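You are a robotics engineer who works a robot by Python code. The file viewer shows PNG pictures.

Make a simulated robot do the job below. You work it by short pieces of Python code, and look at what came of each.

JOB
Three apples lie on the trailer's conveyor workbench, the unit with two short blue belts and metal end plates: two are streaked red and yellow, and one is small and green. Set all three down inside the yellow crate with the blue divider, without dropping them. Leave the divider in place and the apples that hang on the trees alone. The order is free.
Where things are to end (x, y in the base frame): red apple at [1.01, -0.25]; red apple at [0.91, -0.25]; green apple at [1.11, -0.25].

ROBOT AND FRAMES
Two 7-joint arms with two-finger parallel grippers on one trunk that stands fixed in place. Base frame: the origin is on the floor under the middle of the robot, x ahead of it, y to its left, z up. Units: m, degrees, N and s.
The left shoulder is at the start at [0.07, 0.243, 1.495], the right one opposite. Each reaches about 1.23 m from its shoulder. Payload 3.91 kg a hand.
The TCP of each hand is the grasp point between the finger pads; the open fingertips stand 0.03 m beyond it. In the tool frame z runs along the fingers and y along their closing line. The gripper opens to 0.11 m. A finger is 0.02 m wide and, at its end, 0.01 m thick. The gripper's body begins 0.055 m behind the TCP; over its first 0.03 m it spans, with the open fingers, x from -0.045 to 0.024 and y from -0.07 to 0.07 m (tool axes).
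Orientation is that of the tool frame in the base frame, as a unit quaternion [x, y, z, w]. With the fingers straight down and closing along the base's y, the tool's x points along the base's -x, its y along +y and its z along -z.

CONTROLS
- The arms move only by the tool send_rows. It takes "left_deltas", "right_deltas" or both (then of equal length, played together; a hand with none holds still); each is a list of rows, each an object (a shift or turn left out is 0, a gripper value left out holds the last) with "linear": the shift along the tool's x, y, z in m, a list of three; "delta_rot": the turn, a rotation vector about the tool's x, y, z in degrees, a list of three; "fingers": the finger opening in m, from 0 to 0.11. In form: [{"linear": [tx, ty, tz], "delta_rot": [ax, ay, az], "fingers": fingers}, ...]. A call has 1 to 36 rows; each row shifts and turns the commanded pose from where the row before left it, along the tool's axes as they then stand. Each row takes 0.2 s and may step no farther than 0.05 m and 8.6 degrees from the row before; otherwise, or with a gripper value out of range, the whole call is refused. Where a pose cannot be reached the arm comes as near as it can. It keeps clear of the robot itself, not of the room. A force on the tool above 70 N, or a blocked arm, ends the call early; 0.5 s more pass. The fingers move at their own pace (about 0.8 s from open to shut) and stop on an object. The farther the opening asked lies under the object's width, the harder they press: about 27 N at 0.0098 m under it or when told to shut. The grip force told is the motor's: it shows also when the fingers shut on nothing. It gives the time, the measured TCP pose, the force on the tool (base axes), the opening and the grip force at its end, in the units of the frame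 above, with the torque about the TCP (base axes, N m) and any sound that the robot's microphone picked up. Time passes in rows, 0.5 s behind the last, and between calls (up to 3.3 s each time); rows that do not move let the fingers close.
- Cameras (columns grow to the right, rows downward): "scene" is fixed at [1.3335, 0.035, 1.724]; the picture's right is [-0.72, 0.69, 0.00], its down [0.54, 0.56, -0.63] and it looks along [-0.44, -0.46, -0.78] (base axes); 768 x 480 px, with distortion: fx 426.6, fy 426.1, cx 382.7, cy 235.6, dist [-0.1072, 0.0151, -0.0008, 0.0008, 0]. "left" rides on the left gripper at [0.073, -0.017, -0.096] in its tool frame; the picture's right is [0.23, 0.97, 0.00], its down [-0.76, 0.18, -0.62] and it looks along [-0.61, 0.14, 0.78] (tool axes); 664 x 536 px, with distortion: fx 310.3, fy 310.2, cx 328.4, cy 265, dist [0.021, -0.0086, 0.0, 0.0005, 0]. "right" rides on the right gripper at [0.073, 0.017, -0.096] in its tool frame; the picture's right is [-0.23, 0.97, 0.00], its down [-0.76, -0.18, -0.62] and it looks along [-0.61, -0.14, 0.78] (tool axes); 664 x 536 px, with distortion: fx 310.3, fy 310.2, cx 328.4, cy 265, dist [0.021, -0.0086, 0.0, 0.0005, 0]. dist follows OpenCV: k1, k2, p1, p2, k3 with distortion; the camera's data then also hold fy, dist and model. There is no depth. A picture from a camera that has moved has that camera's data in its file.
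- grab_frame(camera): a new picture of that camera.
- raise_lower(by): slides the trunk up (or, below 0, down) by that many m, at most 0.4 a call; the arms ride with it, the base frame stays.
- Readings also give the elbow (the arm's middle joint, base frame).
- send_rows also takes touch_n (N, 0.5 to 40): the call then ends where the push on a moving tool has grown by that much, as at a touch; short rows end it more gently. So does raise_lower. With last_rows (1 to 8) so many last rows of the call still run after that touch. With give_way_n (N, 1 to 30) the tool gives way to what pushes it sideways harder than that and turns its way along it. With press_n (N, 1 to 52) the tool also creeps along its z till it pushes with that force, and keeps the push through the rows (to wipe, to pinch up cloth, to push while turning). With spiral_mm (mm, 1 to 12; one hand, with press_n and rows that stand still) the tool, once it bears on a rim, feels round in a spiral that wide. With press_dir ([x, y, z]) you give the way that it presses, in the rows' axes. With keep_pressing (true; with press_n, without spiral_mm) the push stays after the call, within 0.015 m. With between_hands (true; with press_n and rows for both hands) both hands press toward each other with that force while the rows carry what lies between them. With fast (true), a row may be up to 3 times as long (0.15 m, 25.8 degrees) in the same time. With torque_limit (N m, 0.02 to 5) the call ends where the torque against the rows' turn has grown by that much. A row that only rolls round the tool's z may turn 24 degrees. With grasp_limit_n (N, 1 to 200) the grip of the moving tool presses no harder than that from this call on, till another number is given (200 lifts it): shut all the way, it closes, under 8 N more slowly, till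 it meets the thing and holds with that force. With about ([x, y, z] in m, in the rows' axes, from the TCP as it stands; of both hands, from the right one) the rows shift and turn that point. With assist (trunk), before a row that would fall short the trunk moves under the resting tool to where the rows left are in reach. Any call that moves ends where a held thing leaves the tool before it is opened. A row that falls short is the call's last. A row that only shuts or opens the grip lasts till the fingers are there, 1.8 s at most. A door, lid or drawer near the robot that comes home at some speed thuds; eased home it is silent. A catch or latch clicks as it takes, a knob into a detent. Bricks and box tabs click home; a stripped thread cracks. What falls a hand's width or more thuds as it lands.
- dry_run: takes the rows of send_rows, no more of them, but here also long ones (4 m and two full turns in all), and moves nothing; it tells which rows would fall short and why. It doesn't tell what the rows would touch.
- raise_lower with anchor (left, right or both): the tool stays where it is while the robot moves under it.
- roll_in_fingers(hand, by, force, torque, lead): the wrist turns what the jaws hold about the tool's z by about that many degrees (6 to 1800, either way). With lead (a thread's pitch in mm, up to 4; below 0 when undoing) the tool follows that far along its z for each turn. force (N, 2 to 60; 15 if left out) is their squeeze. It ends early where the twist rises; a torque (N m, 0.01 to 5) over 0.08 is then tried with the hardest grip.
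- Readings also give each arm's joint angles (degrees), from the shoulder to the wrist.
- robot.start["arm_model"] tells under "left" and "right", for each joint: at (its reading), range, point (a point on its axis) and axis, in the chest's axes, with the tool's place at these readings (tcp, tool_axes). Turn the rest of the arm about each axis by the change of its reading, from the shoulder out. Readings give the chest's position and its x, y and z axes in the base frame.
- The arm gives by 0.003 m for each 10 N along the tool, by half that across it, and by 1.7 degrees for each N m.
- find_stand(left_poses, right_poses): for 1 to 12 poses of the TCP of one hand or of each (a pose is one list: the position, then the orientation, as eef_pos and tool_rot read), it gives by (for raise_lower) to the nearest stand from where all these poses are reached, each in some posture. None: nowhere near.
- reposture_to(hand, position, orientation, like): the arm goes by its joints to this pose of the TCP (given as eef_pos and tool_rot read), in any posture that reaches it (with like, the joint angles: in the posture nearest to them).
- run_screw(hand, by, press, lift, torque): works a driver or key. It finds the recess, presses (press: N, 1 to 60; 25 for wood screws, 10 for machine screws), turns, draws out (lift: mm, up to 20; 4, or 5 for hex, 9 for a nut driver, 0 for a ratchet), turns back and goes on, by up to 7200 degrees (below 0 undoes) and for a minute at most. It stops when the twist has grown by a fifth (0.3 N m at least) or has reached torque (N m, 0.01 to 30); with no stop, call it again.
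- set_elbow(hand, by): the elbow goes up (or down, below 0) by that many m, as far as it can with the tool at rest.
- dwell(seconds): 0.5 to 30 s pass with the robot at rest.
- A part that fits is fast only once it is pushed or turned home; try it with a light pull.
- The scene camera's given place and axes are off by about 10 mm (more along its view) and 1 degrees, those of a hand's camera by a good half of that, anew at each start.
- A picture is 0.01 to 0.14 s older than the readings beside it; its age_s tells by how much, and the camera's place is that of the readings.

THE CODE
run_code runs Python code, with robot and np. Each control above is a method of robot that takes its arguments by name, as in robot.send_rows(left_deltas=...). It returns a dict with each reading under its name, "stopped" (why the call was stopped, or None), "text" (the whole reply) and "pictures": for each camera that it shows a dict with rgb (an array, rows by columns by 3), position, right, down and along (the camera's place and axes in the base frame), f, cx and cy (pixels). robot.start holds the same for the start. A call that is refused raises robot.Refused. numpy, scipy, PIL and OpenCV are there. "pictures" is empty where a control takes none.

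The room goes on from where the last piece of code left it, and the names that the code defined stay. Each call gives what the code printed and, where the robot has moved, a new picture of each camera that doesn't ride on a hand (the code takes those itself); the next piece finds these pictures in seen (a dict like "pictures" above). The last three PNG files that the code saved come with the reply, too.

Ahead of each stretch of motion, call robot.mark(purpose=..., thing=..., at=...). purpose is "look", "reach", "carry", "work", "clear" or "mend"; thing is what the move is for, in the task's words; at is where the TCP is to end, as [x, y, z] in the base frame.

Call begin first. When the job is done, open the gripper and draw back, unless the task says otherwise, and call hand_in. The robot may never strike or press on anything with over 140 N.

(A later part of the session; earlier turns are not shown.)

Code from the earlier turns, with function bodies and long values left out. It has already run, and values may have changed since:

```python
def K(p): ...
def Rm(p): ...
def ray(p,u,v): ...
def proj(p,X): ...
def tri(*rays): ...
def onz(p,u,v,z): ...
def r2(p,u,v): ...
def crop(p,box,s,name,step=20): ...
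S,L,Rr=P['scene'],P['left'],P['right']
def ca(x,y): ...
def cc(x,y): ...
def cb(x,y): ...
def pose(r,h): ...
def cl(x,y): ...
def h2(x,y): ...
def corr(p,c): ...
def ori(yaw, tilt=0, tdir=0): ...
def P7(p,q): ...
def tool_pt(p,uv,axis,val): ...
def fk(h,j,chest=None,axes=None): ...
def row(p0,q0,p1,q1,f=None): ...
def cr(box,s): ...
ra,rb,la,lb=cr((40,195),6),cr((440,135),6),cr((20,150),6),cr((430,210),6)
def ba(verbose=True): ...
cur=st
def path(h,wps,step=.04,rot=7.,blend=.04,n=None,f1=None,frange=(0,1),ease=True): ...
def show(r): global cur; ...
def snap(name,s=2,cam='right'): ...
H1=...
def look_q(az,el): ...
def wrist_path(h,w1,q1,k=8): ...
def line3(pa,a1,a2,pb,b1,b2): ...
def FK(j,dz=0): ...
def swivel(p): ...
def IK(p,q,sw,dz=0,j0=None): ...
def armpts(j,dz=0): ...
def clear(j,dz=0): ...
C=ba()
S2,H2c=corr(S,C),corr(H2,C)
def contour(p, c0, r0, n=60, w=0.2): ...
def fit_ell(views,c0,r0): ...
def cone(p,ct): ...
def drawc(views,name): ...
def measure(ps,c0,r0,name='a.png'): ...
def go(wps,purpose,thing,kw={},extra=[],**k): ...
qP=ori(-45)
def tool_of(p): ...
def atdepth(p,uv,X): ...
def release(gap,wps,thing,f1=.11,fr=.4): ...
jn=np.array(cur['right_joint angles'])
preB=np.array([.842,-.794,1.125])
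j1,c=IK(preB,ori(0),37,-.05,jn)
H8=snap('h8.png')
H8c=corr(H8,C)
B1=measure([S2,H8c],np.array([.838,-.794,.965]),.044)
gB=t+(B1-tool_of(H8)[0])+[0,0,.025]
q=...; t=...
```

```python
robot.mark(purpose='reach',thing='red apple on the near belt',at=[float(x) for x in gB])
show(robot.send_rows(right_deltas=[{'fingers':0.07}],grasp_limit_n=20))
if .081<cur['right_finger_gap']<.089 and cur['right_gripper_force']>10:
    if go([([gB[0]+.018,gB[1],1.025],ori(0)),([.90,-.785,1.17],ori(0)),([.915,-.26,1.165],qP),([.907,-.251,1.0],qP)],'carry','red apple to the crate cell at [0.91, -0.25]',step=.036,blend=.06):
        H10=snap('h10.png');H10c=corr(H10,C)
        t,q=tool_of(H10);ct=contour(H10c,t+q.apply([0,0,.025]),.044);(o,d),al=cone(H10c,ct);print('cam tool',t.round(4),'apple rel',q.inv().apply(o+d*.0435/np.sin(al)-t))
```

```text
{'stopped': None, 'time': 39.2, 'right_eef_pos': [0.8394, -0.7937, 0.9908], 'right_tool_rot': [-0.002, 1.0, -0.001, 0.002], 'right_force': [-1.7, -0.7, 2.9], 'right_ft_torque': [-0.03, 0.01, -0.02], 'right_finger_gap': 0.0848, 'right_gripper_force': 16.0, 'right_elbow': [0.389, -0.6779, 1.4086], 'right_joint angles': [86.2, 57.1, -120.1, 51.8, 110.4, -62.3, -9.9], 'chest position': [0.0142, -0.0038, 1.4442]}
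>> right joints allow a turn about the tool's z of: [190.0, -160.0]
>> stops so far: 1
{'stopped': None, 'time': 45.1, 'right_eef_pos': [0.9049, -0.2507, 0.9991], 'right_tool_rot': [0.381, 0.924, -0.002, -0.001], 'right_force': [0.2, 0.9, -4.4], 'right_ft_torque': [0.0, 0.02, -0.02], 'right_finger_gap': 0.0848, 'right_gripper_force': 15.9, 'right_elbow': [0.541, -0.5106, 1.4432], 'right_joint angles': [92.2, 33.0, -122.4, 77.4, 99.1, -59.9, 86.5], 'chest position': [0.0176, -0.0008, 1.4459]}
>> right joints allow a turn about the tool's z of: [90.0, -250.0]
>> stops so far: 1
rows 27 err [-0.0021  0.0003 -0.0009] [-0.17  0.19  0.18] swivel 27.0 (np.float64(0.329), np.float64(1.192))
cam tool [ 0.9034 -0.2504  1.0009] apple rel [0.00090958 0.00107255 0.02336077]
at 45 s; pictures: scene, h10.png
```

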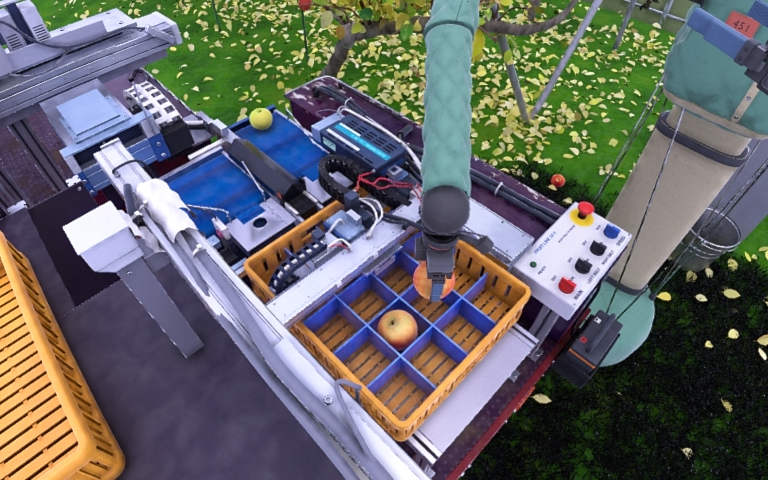

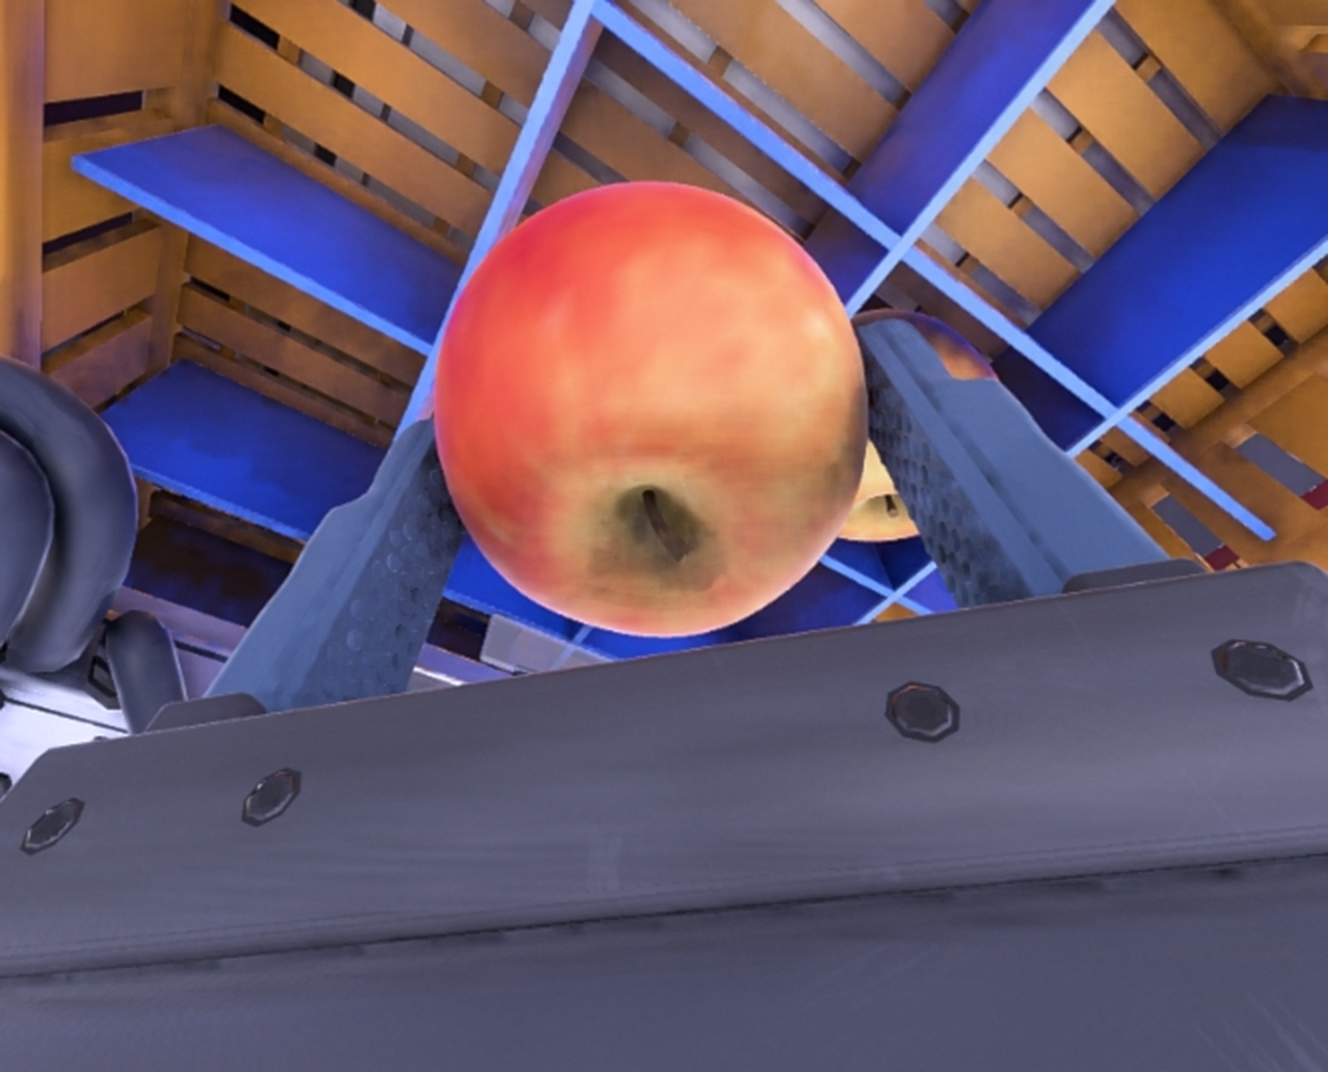

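```python
a,b,c_,e_=[onz(H10c,*h2(*xy),.905) for xy in [(587,2),(901,247),(1116,415),(893,597)]];print(a,b,c_,e_)
cen=np.array([(a[0]+b[0])/2,(a[1]+b[1])/2-.05]);dl=cen-tool_of(H10)[0][:2]-[0,.0005];print(cen,dl)
t,q=pose(cur,'right');xy=t[:2]+dl
if np.abs(dl).max()<.005 and go([([*xy,.945],qP)],'carry','red apple into the crate cell at [0.91, -0.25]',step=.02):
    H6=snap('h6.png');t,q=tool_of(H6);print('cam tool',t.round(4))
    if np.abs(t[:2]-cen).max()<.002:
        t,q=pose(cur,'right')
        go([([t[0],t[1],.896],q)],'carry','red apple into the crate cell at [0.91, -0.25]',kw=dict(touch_n=3.),step=.004)
        H6=snap('h6.png');print('cam tool',tool_of(H6)[0].round(4))
    Sn=snap('s.png',cam='scene');crop(Sn,(350,200,510,360),6,'s.png')
```

```text
[ 0.8542 -0.2004  0.905 ] [ 0.9536 -0.1994  0.905 ] [ 1.0533 -0.199   0.905 ] [ 1.0541 -0.3001  0.905 ]
[ 0.9039 -0.2499] [5.00104615e-04 4.94974452e-05]
{'stopped': None, 'time': 47.1, 'right_eef_pos': [0.9072, -0.2513, 0.945], 'right_tool_rot': [0.382, 0.924, 0.001, 0.002], 'right_force': [-0.8, 0.1, -3.4], 'right_ft_torque': [0.01, 0.01, -0.02], 'right_finger_gap': 0.0848, 'right_gripper_force': 16.4, 'right_elbow': [0.5466, -0.4992, 1.4095], 'right_joint angles': [88.3, 31.4, -122.7, 74.0, 97.9, -56.7, 85.8], 'chest position': [0.0176, -0.0004, 1.4455]}
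>> right joints allow a turn about the tool's z of: [90.0, -250.0]
>> stops so far: 1
rows 5 err [ 0.0018 -0.0006  0.    ] [ 0.02 -0.26  0.08] swivel 27.0 (np.float64(0.342), np.float64(1.139))
cam tool [ 0.906  -0.2493  0.9464]
at 47 s; pictures: scene, h6.png, s.png
```

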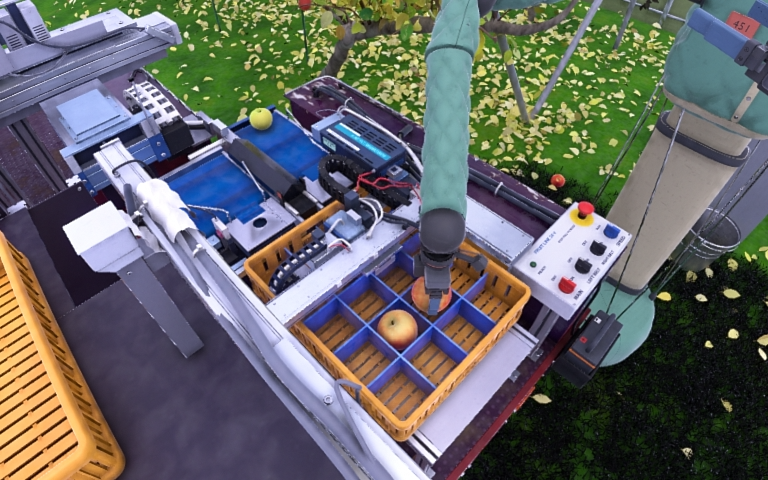

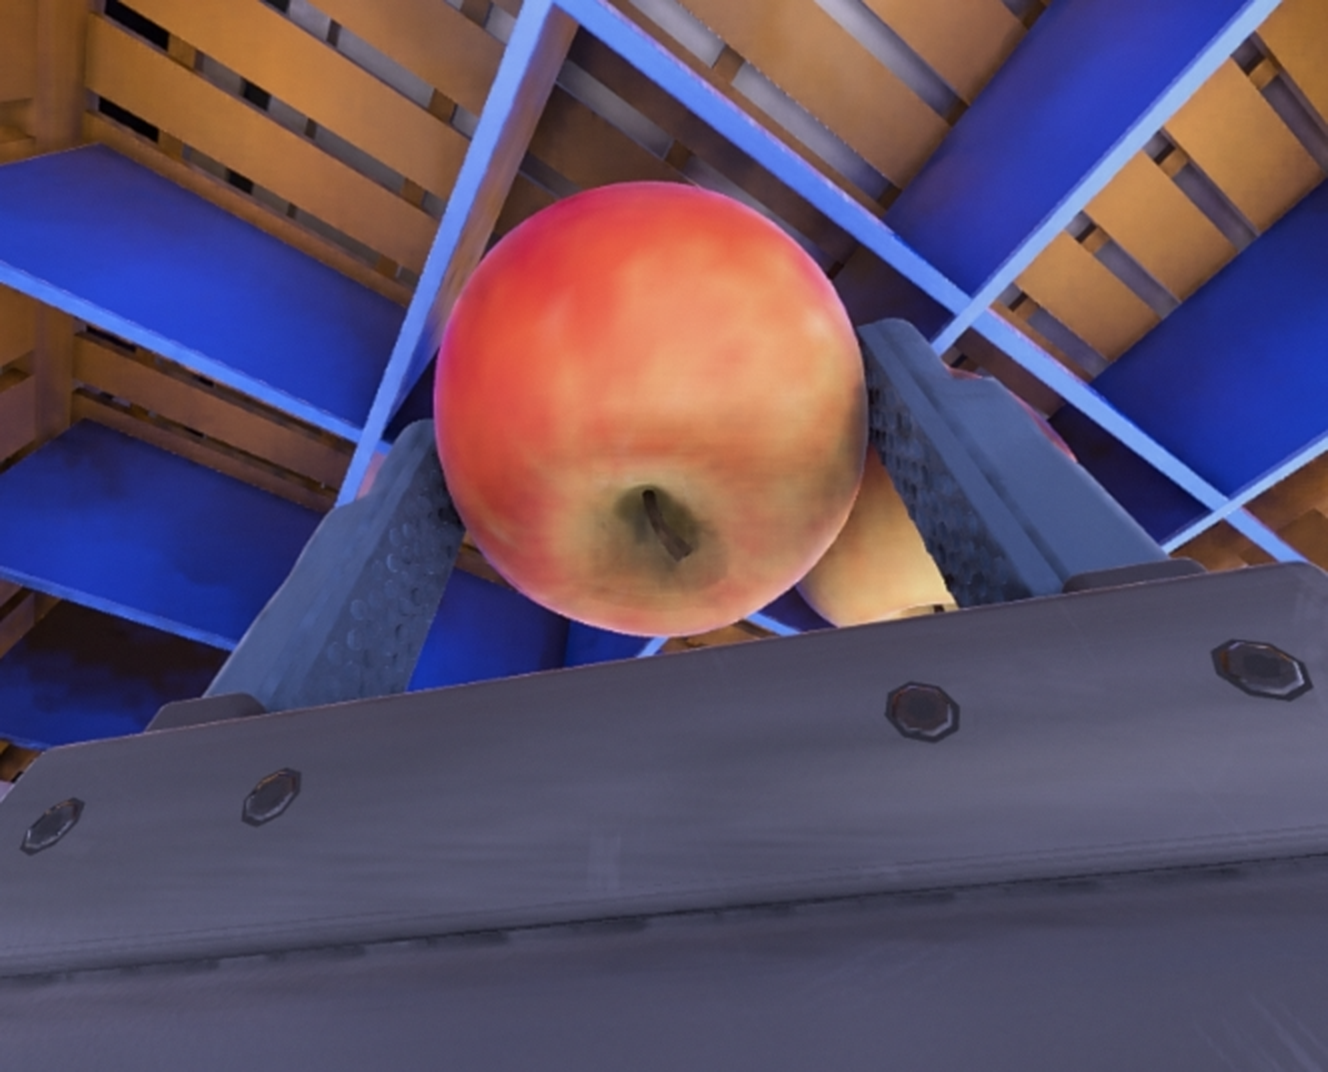

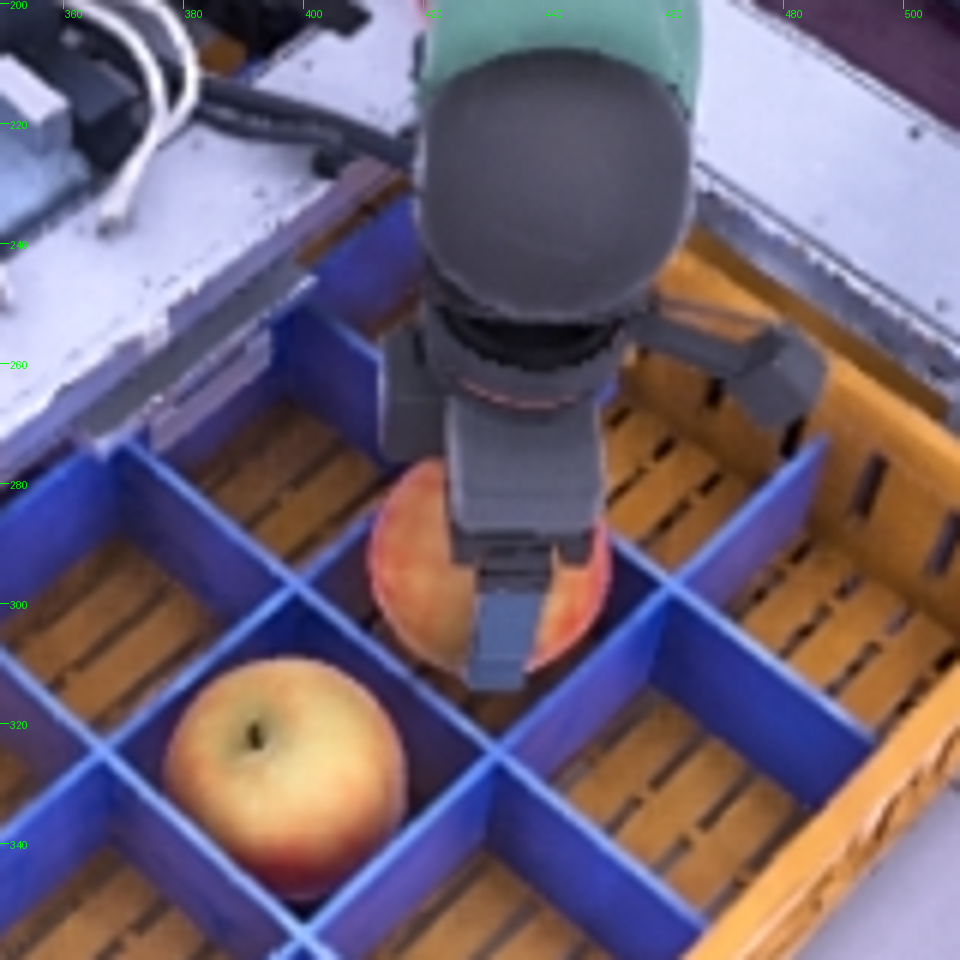

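```python
H6c=corr(H6,C);a,b=[onz(H6c,*h2(*xy),.905) for xy in [(369,440),(971,311)]];cen=(a+b)[:2]/2
dl=(cen-tool_of(H6)[0][:2])*.8;print(a,b,cen,dl)
t,q=pose(cur,'right');xy=t[:2]+dl
if np.abs(dl).max()<.004:
    go([([*xy,.93],q),([*xy,.896],q)],'carry','red apple into the crate cell at [0.91, -0.25]',kw=dict(touch_n=3.),step=.004,blend=.003)
    H6=snap('h6.png');print('cam tool',tool_of(H6)[0].round(4))
    Sn=snap('s.png',cam='scene');crop(Sn,(350,200,510,360),6,'s.png')
```

```text
[ 0.8552 -0.2973  0.905 ] [ 0.9545 -0.198   0.905 ] [ 0.90485 -0.24765] [-0.00088611  0.00130731]
{'stopped': "stopped in row 14 (right hand): the force on the tool changed by as much as was asked; the commanded pose now lies on the row's line, as far along as the tool got", 'time': 50.5, 'right_eef_pos': [0.9068, -0.249, 0.9018], 'right_tool_rot': [0.382, 0.924, 0.002, 0.003], 'right_force': [-0.4, -0.1, -1.6], 'right_ft_torque': [0.06, -0.02, -0.03], 'right_finger_gap': 0.0848, 'right_gripper_force': 16.4, 'right_elbow': [0.5492, -0.4851, 1.3804], 'right_joint angles': [84.7, 29.8, -122.6, 70.6, 97.3, -54.6, 84.9], 'chest position': [0.017, 0.0004, 1.4465]}
>> right joints allow a turn about the tool's z of: [90.0, -250.0]
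>> stops so far: 1
>> stopped in row 14 (right hand): the force on the tool changed by as much as was asked; the commanded pose now lies on the row's line, as far along as the tool got
rows 15 err [0.0005 0.001  0.0058] [ 0.06 -0.15  0.  ] swivel 28.0 (np.float64(0.356), np.float64(1.093))
cam tool [ 0.9048 -0.249   0.9038]
at 50 s; pictures: scene, h6.png, s.png
```

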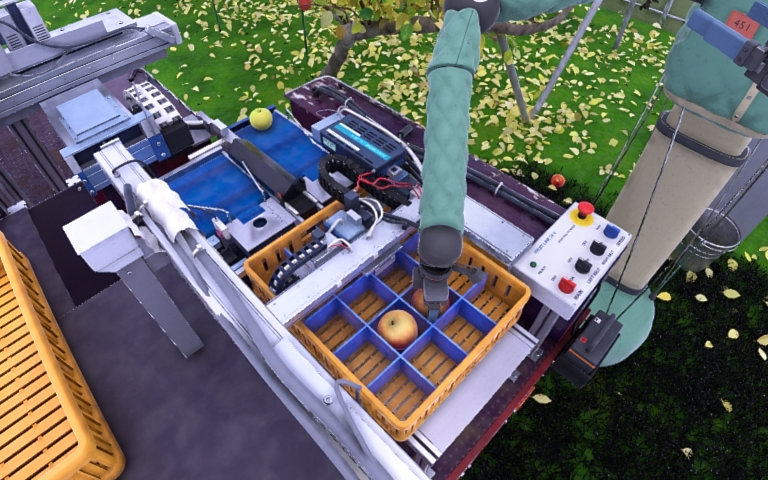

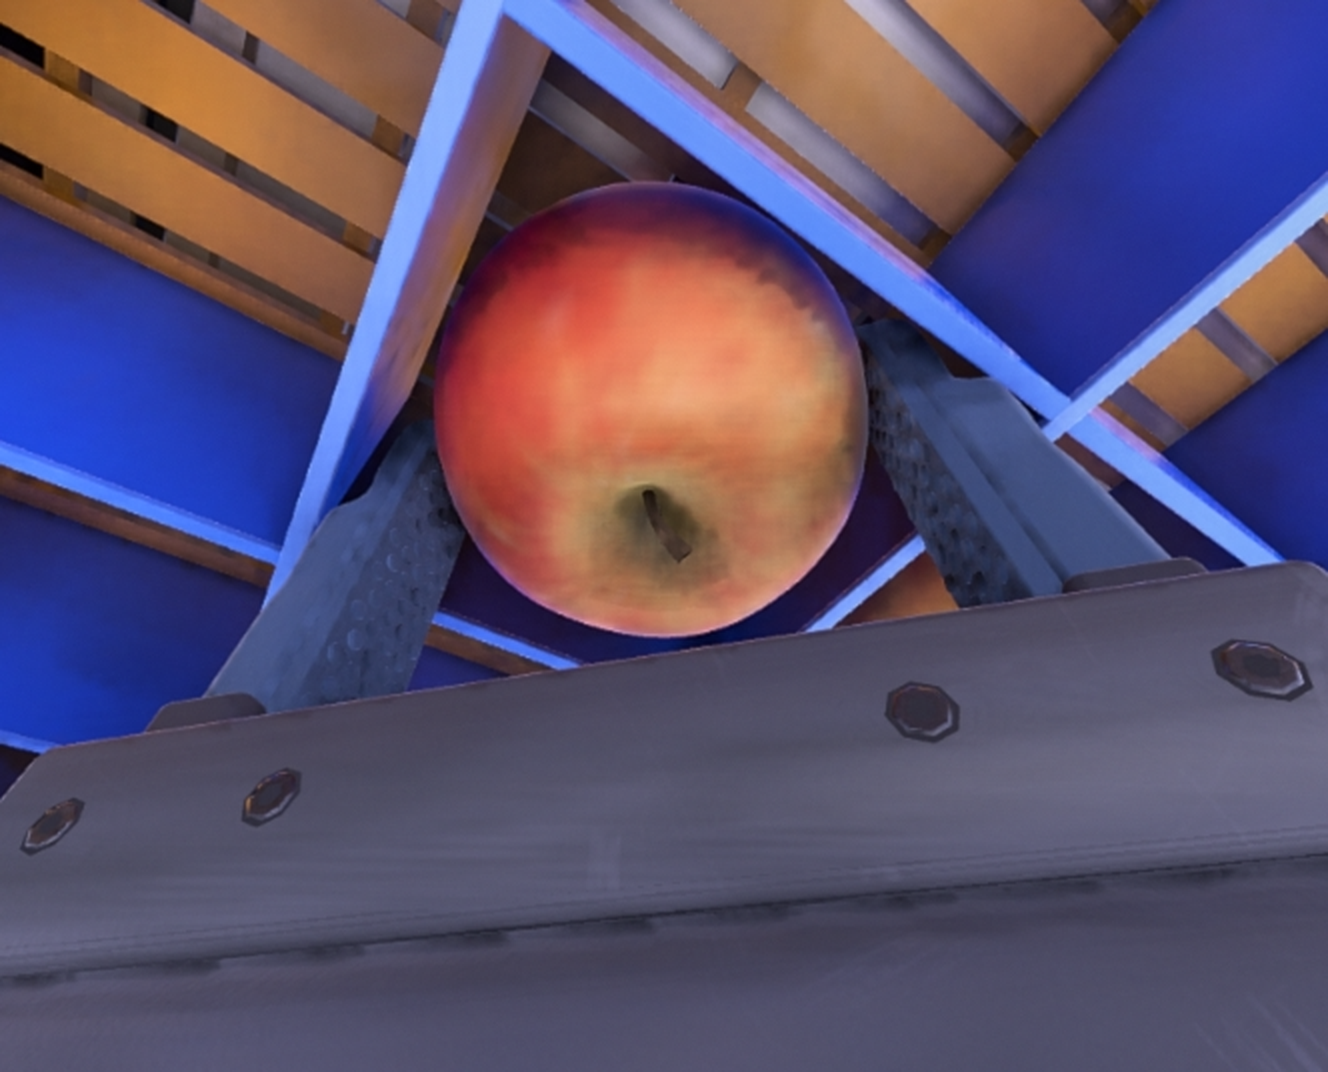

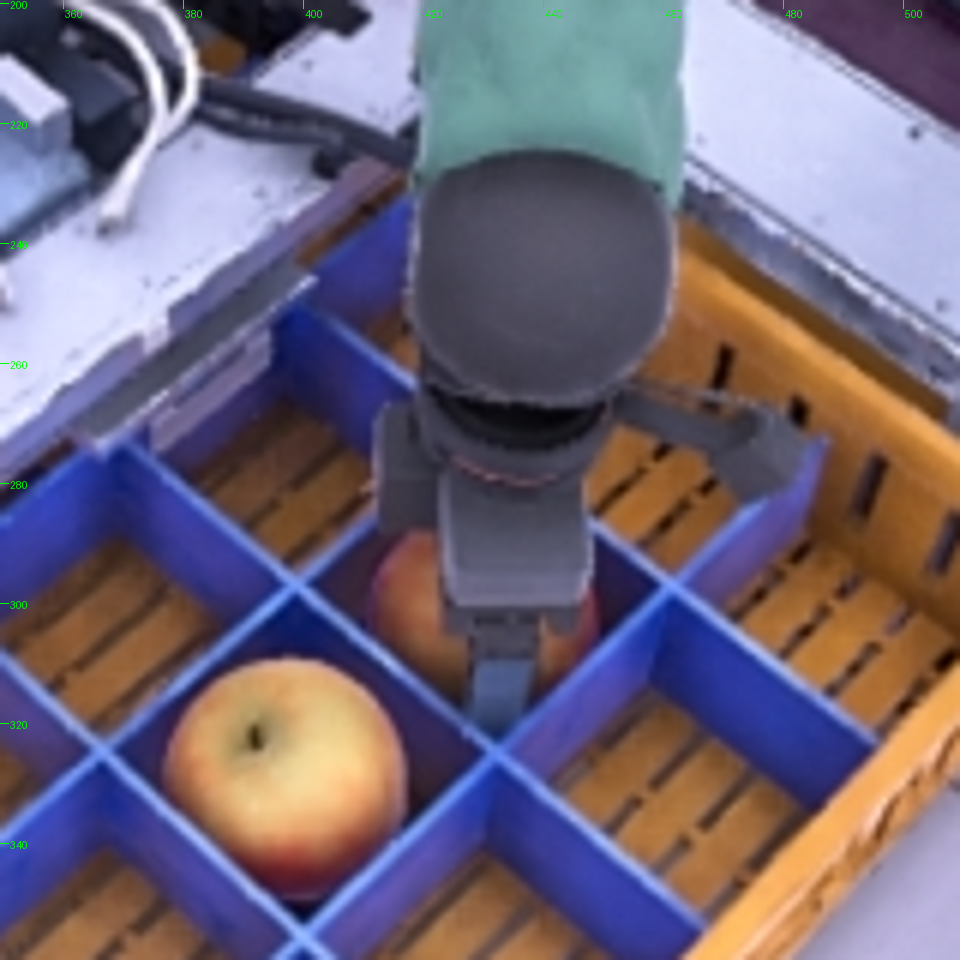

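```python
G1=measure([S2,H8c],np.array([.816,-1.044,.95]),.034)
R2=corr(Rr,C)
print('tie',tri(ray(S2,*ca(905,107)),r2(R2,210,258)),tri(r2(R2,846,228),r2(corr(H1,C),873,152)))
print('end bar',tri(ray(S2,*ca(425,152)),ray(R2,*ra(55,322))))
for z in (.93,.945): print(onz(H8c,*h2(130,495),z),onz(H8c,*h2(160,460),z))
qG=ori(-47,20,-47);gG=G1-.02*qG.apply([0,0,1]);preG=G1-.115*qG.apply([0,0,1]);print(gG,preG)
jn=np.array(cur['right_joint angles'])
ret=np.array([.99,-.27,1.16]);jr,c=IK(ret,qP,27,-.05,jn);print(jr.round())
for sw in (-30,-50,-70):
    j1,c=IK(preG+[0,0,.15],qG,sw,-.05,[65,55,-50,40,50,-80,20]);print(sw,j1.round(1),round(c,3))
    us=np.linspace(0,1,11)
    print('  path clr',[float(clear(jr+(j1-jr)*u,-.05)[0]) for u in us])
    print('  tcp',[FK(jr+(j1-jr)*u,-.05)[0][7].round(2).tolist() for u in us[::2]])
    print('  trunk',[np.array(clear(j1,dz)[:2]).tolist() for dz in (-.05,-.1,-.15,-.2)])
    for p,q in [(gG,qG),([.83,-1.0,1.13],qG),([1.0,-.7,1.15],ori(-46,14,-25)),([1.09,-.27,1.15],ori(-45,8,0)),([1.105,-.25,.886],ori(-45,8,0))]:
        j,c=IK(np.array(p),q,sw,-.2,j1);print('  ',np.round(p,2),j.round(),np.array(clear(j,-.2)[:2]))
```

```text
sphere [ 0.8178 -1.0367  0.9538] [0.0003, 0.0003] [np.float64(0.0698), np.float64(0.0696)] ell (array([ 0.8178, -1.037 ,  0.9536,  0.0352,  0.034 ]), np.float64(0.0007))
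tie (array([ 0.5894, -0.8654,  1.0014]), [0.0002, 0.0002]) (array([ 0.6387, -0.575 ,  1.0157]), [0.0, 0.0])
end bar (array([ 0.7312, -1.118 ,  0.925 ]), [0.0015, 0.0015])
[ 0.9102 -1.1104  0.93  ] [ 0.8941 -1.078   0.93  ]
[ 0.9032 -1.093   0.945 ] [ 0.888  -1.0623  0.945 ]
[ 0.81313486 -1.03169725  0.97259385] [ 0.79097542 -1.00793416  1.06186465]
[ 100.   29. -121.   66.  109.  -70.   76.]
-30 [ 55.4  64.2 -31.2  50.4  53.6 -81.4  22.9] 0.0
  path clr [0.37, 0.336, 0.301, 0.267, 0.236, 0.207, 0.182, 0.152, 0.122, 0.096, 0.067]
  tcp [[0.99, -0.27, 1.16], [1.02, -0.34, 1.16], [1.02, -0.47, 1.17], [0.99, -0.64, 1.17], [0.92, -0.83, 1.18], [0.79, -1.01, 1.21]]
  trunk [[0.067, 1.361], [0.097, 1.311], [0.137, 1.261], [0.152, 1.211]]
   [ 0.81 -1.03  0.97] [ 59.  58. -36.  35.  53. -72.  17.] [0.196 1.147]
   [ 0.83 -1.    1.13] [ 71.  62. -44.  44.  55. -83.  22.] [0.164 1.262]
   [ 1.   -0.7   1.15] [ 77.  46. -52.  49.  58. -92.  42.] [0.27  1.238]
   [ 1.09 -0.27  1.15] [ 81.  21. -58.  48.  60. -97.  65.] [0.434 1.212]
   [ 1.1  -0.25  0.89] [ 70.  13. -59.  32.  56. -78.  60.] [0.442 1.074]
-50 [ 49.9  56.5  -8.1  50.4  36.2 -87.6  16.6] 0.0
  path clr [0.37, 0.342, 0.315, 0.289, 0.266, 0.247, 0.224, 0.202, 0.182, 0.161, 0.13]
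  tcp [[0.99, -0.27, 1.16], [1.03, -0.31, 1.18], [1.05, -0.43, 1.2], [1.02, -0.61, 1.21], [0.94, -0.81, 1.21], [0.79, -1.01, 1.21]]
  trunk [[0.13, 1.336], [0.169, 1.286], [0.186, 1.236], [0.173, 1.186]]
   [ 0.81 -1.03  0.97] [ 55.  53. -13.  35.  36. -76.  12.] [0.214 1.128]
   [ 0.83 -1.    1.13] [ 63.  56. -19.  44.  37. -89.  16.] [0.223 1.234]
   [ 1.   -0.7   1.15] [ 70.  40. -29.  49.  40. -98.  36.] [0.329 1.188]
   [ 1.09 -0.27  1.15] [  75.   16.  -38.   48.   41. -103.   60.] [0.442 1.156]
   [ 1.1  -0.25  0.89] [ 66.  10. -39.  32.  37. -83.  56.] [0.447 1.07 ]
-70 [ 50.1  48.3  10.   50.4  18.3 -91.6   8.8] 0.0
  path clr [0.37, 0.349, 0.33, 0.312, 0.297, 0.284, 0.27, 0.254, 0.241, 0.219, 0.181]
  tcp [[0.99, -0.27, 1.16], [1.04, -0.28, 1.21], [1.07, -0.39, 1.26], [1.06, -0.58, 1.28], [0.96, -0.8, 1.26], [0.79, -1.01, 1.21]]
  trunk [[0.181, 1.309], [0.214, 1.259], [0.234, 1.209], [0.226, 1.159]]
   [ 0.81 -1.03  0.97] [ 54.  47.   6.  35.  18. -79.   6.] [0.246 1.113]
   [ 0.83 -1.    1.13] [ 62.  49.   1.  44.  18. -92.  10.] [0.258 1.205]
   [ 1.   -0.7   1.15] [  67.   32.   -8.   49.   20. -103.   29.] [0.36  1.143]
   [ 1.09 -0.27  1.15] [  71.    9.  -18.   48.   21. -108.   53.] [0.456 1.12 ]
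   [ 1.1  -0.25  0.89] [ 63.   5. -20.  32.  19. -85.  51.] [0.456 1.045]
at 50 s; pictures: a.png
```

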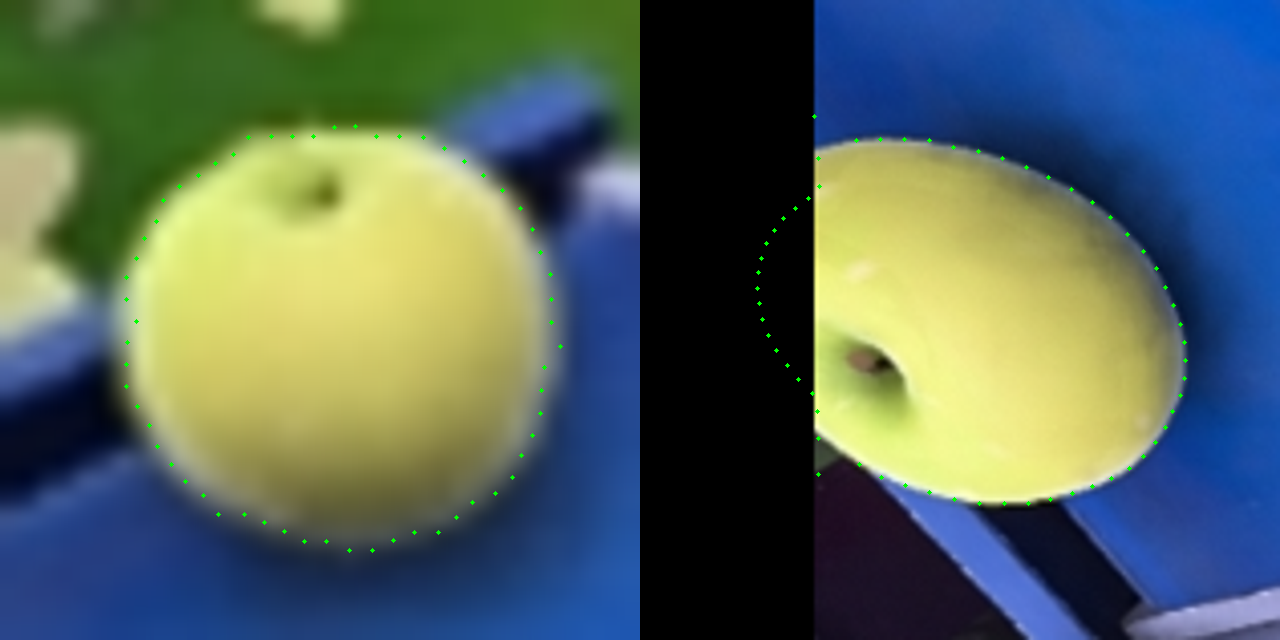

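```python
t,q=pose(cur,'right')
if release(.091,[([t[0],t[1],1.03],q),(ret,qP)],'red apple in the crate',f1=.10,fr=.35):
    jn=np.array(cur['right_joint angles']);hi=preG+[0,0,.15]
    j1,c=IK(hi,qG,-60,-.05,[50,52,0,50,30,-88,14])
    us=np.linspace(0,1,21);m=min(clear(jn+(j1-jn)*u,-.05)[0] for u in us);T=np.array([FK(jn+(j1-jn)*u,-.05)[0][7] for u in us]);print(m,T.min(0),T.max(0))
    if m>.14 and T[:,2].min()>1.13 and T[:,0].max()<1.08:
        robot.mark(purpose='reach',thing='green apple',at=[float(x) for x in gG])
        show(robot.reposture_to(hand='right',position=[float(x) for x in hi],orientation=[float(x) for x in qG.as_quat()],like=[float(x) for x in j1]))
        j=cur['right_joint angles'];print(swivel(FK(j)[0]),[clear(j,dz) for dz in (-.05,-.12,-.2)])
        H11=snap('h11.png');V7=snap('v7.png',cam='left');print(cur['left_elbow'],cur['left_eef_pos'])
```

```text
{'stopped': None, 'time': 54.1, 'right_eef_pos': [0.9915, -0.271, 1.1618], 'right_tool_rot': [0.386, 0.923, -0.001, 0.0], 'right_force': [-0.5, 0.2, 0.2], 'right_ft_torque': [0.01, 0.0, 0.03], 'right_finger_gap': 0.0998, 'right_gripper_force': 0.1, 'right_elbow': [0.5497, -0.4921, 1.5033], 'right_joint angles': [98.6, 30.8, -117.0, 66.6, 106.0, -72.2, 77.0], 'chest position': [0.0167, 0.0007, 1.446]}
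>> right joints allow a turn about the tool's z of: [100.0, -240.0]
>> stops so far: 1
0.156 [ 0.79097542 -1.00793416  1.16285105] [ 1.05446746 -0.27867807  1.24597256]
{'stopped': None, 'time': 58.8, 'right_eef_pos': [0.7919, -1.0105, 1.2104], 'right_tool_rot': [0.392, 0.903, -0.07, 0.16], 'right_force': [0.4, 0.4, 0.0], 'right_ft_torque': [-0.01, 0.01, -0.01], 'right_finger_gap': 0.0998, 'right_gripper_force': 0.1, 'right_elbow': [0.3475, -0.6691, 1.262], 'right_joint angles': [50.0, 52.2, 1.7, 49.2, 26.7, -89.4, 12.0], 'chest position': [0.0137, -0.0058, 1.4457]}
>> stops so far: 1
-60.782457429048705 [(np.float64(0.157), np.float64(1.321), array([ 0.358, -0.678,  1.256])), (np.float64(0.209), np.float64(1.251), array([ 0.358, -0.678,  1.186])), (np.float64(0.203), np.float64(1.171), array([ 0.358, -0.678,  1.106]))]
[0.5049, 0.5196, 1.2795] [0.708, -0.0055, 1.541]
at 59 s; pictures: scene, h11.png, v7.png
```

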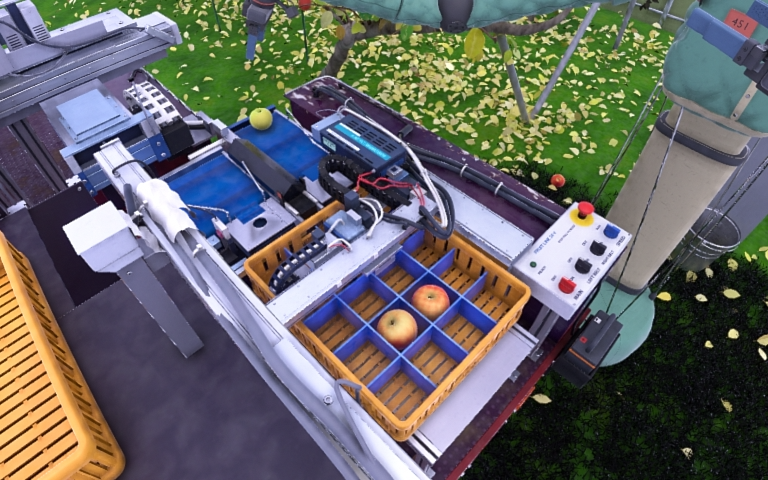

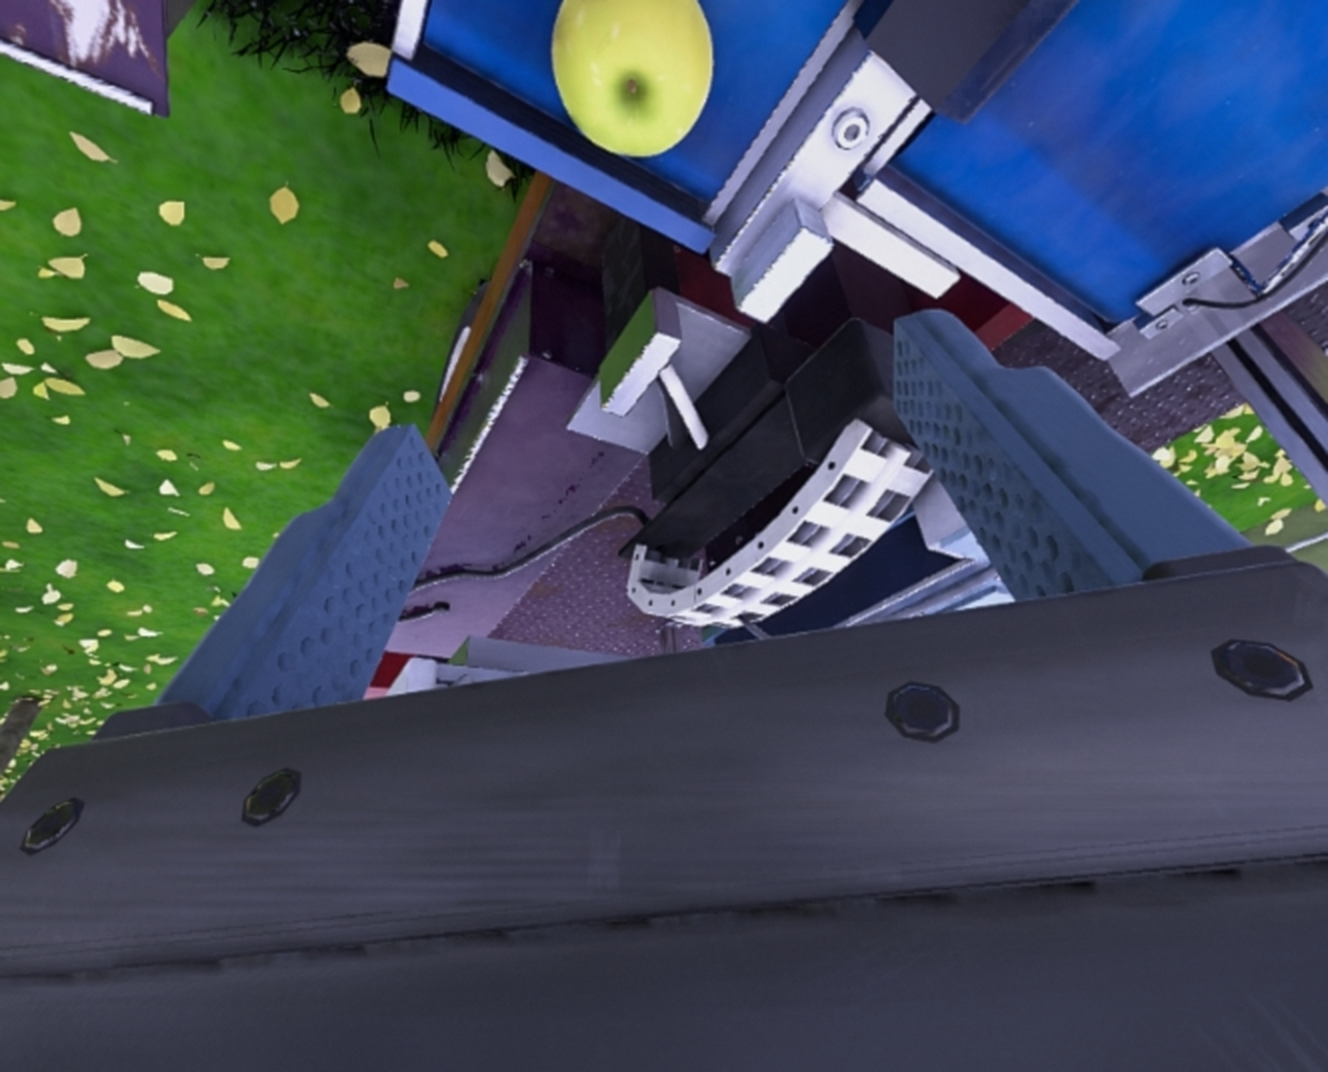

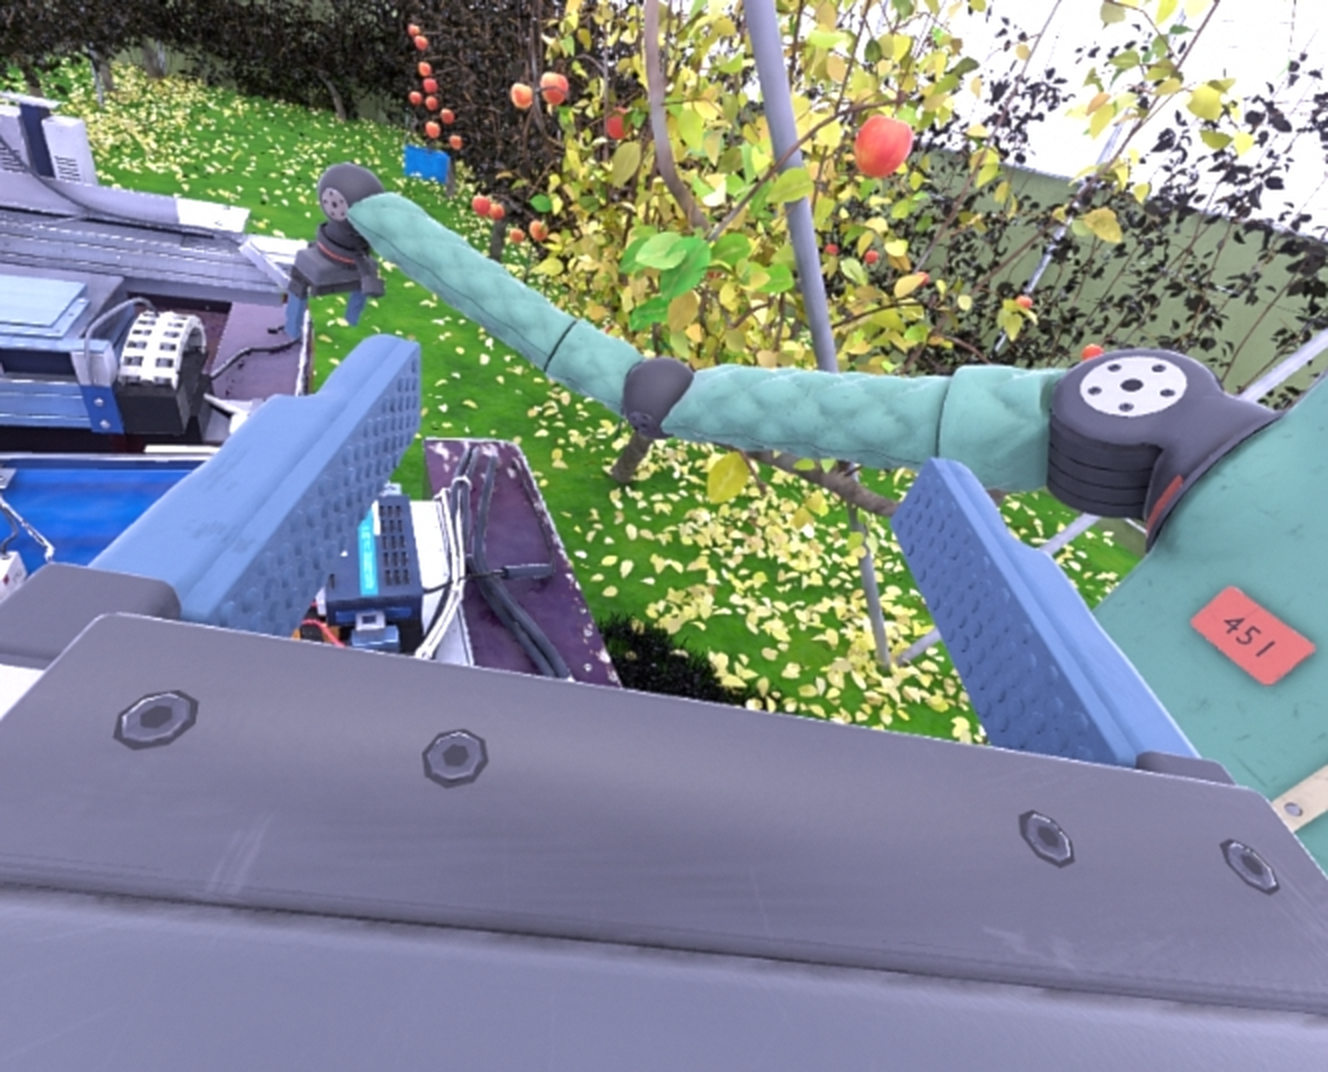

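```python
robot.mark(purpose='reach',thing='green apple',at=[float(x) for x in gG])
show(robot.raise_lower(by=-0.15))
H12=snap('h12.png');H12c=corr(H12,C)
G2=measure([S2,H8c,H12c],G1,.035)
t,q=tool_of(H12);print(t,q.inv().apply(G2-t))
```

```text
{'stopped': None, 'time': 61.2, 'right_eef_pos': [0.7905, -1.0094, 1.0619], 'right_tool_rot': [0.393, 0.903, -0.07, 0.159], 'right_force': [-1.0, 0.3, -0.1], 'right_ft_torque': [0.04, 0.01, 0.01], 'right_finger_gap': 0.0998, 'right_gripper_force': 0.1, 'right_elbow': [0.3489, -0.6715, 1.114], 'right_joint angles': [50.3, 52.2, 1.5, 49.0, 26.6, -89.4, 12.1], 'chest position': [0.0133, -0.0052, 1.2979]}
>> stops so far: 1
sphere [ 0.8172 -1.0379  0.9526] [0.0001, 0.0009, 0.0008] [np.float64(0.0698), np.float64(0.0703), np.float64(0.071)] ell (array([ 0.8171, -1.038 ,  0.9526,  0.0356,  0.0339]), np.float64(0.0006))
[ 0.78778483 -1.00921063  1.06262886] [-0.00106596  0.0025371   0.11741852]
at 61 s; pictures: scene, h12.png, a.png
```

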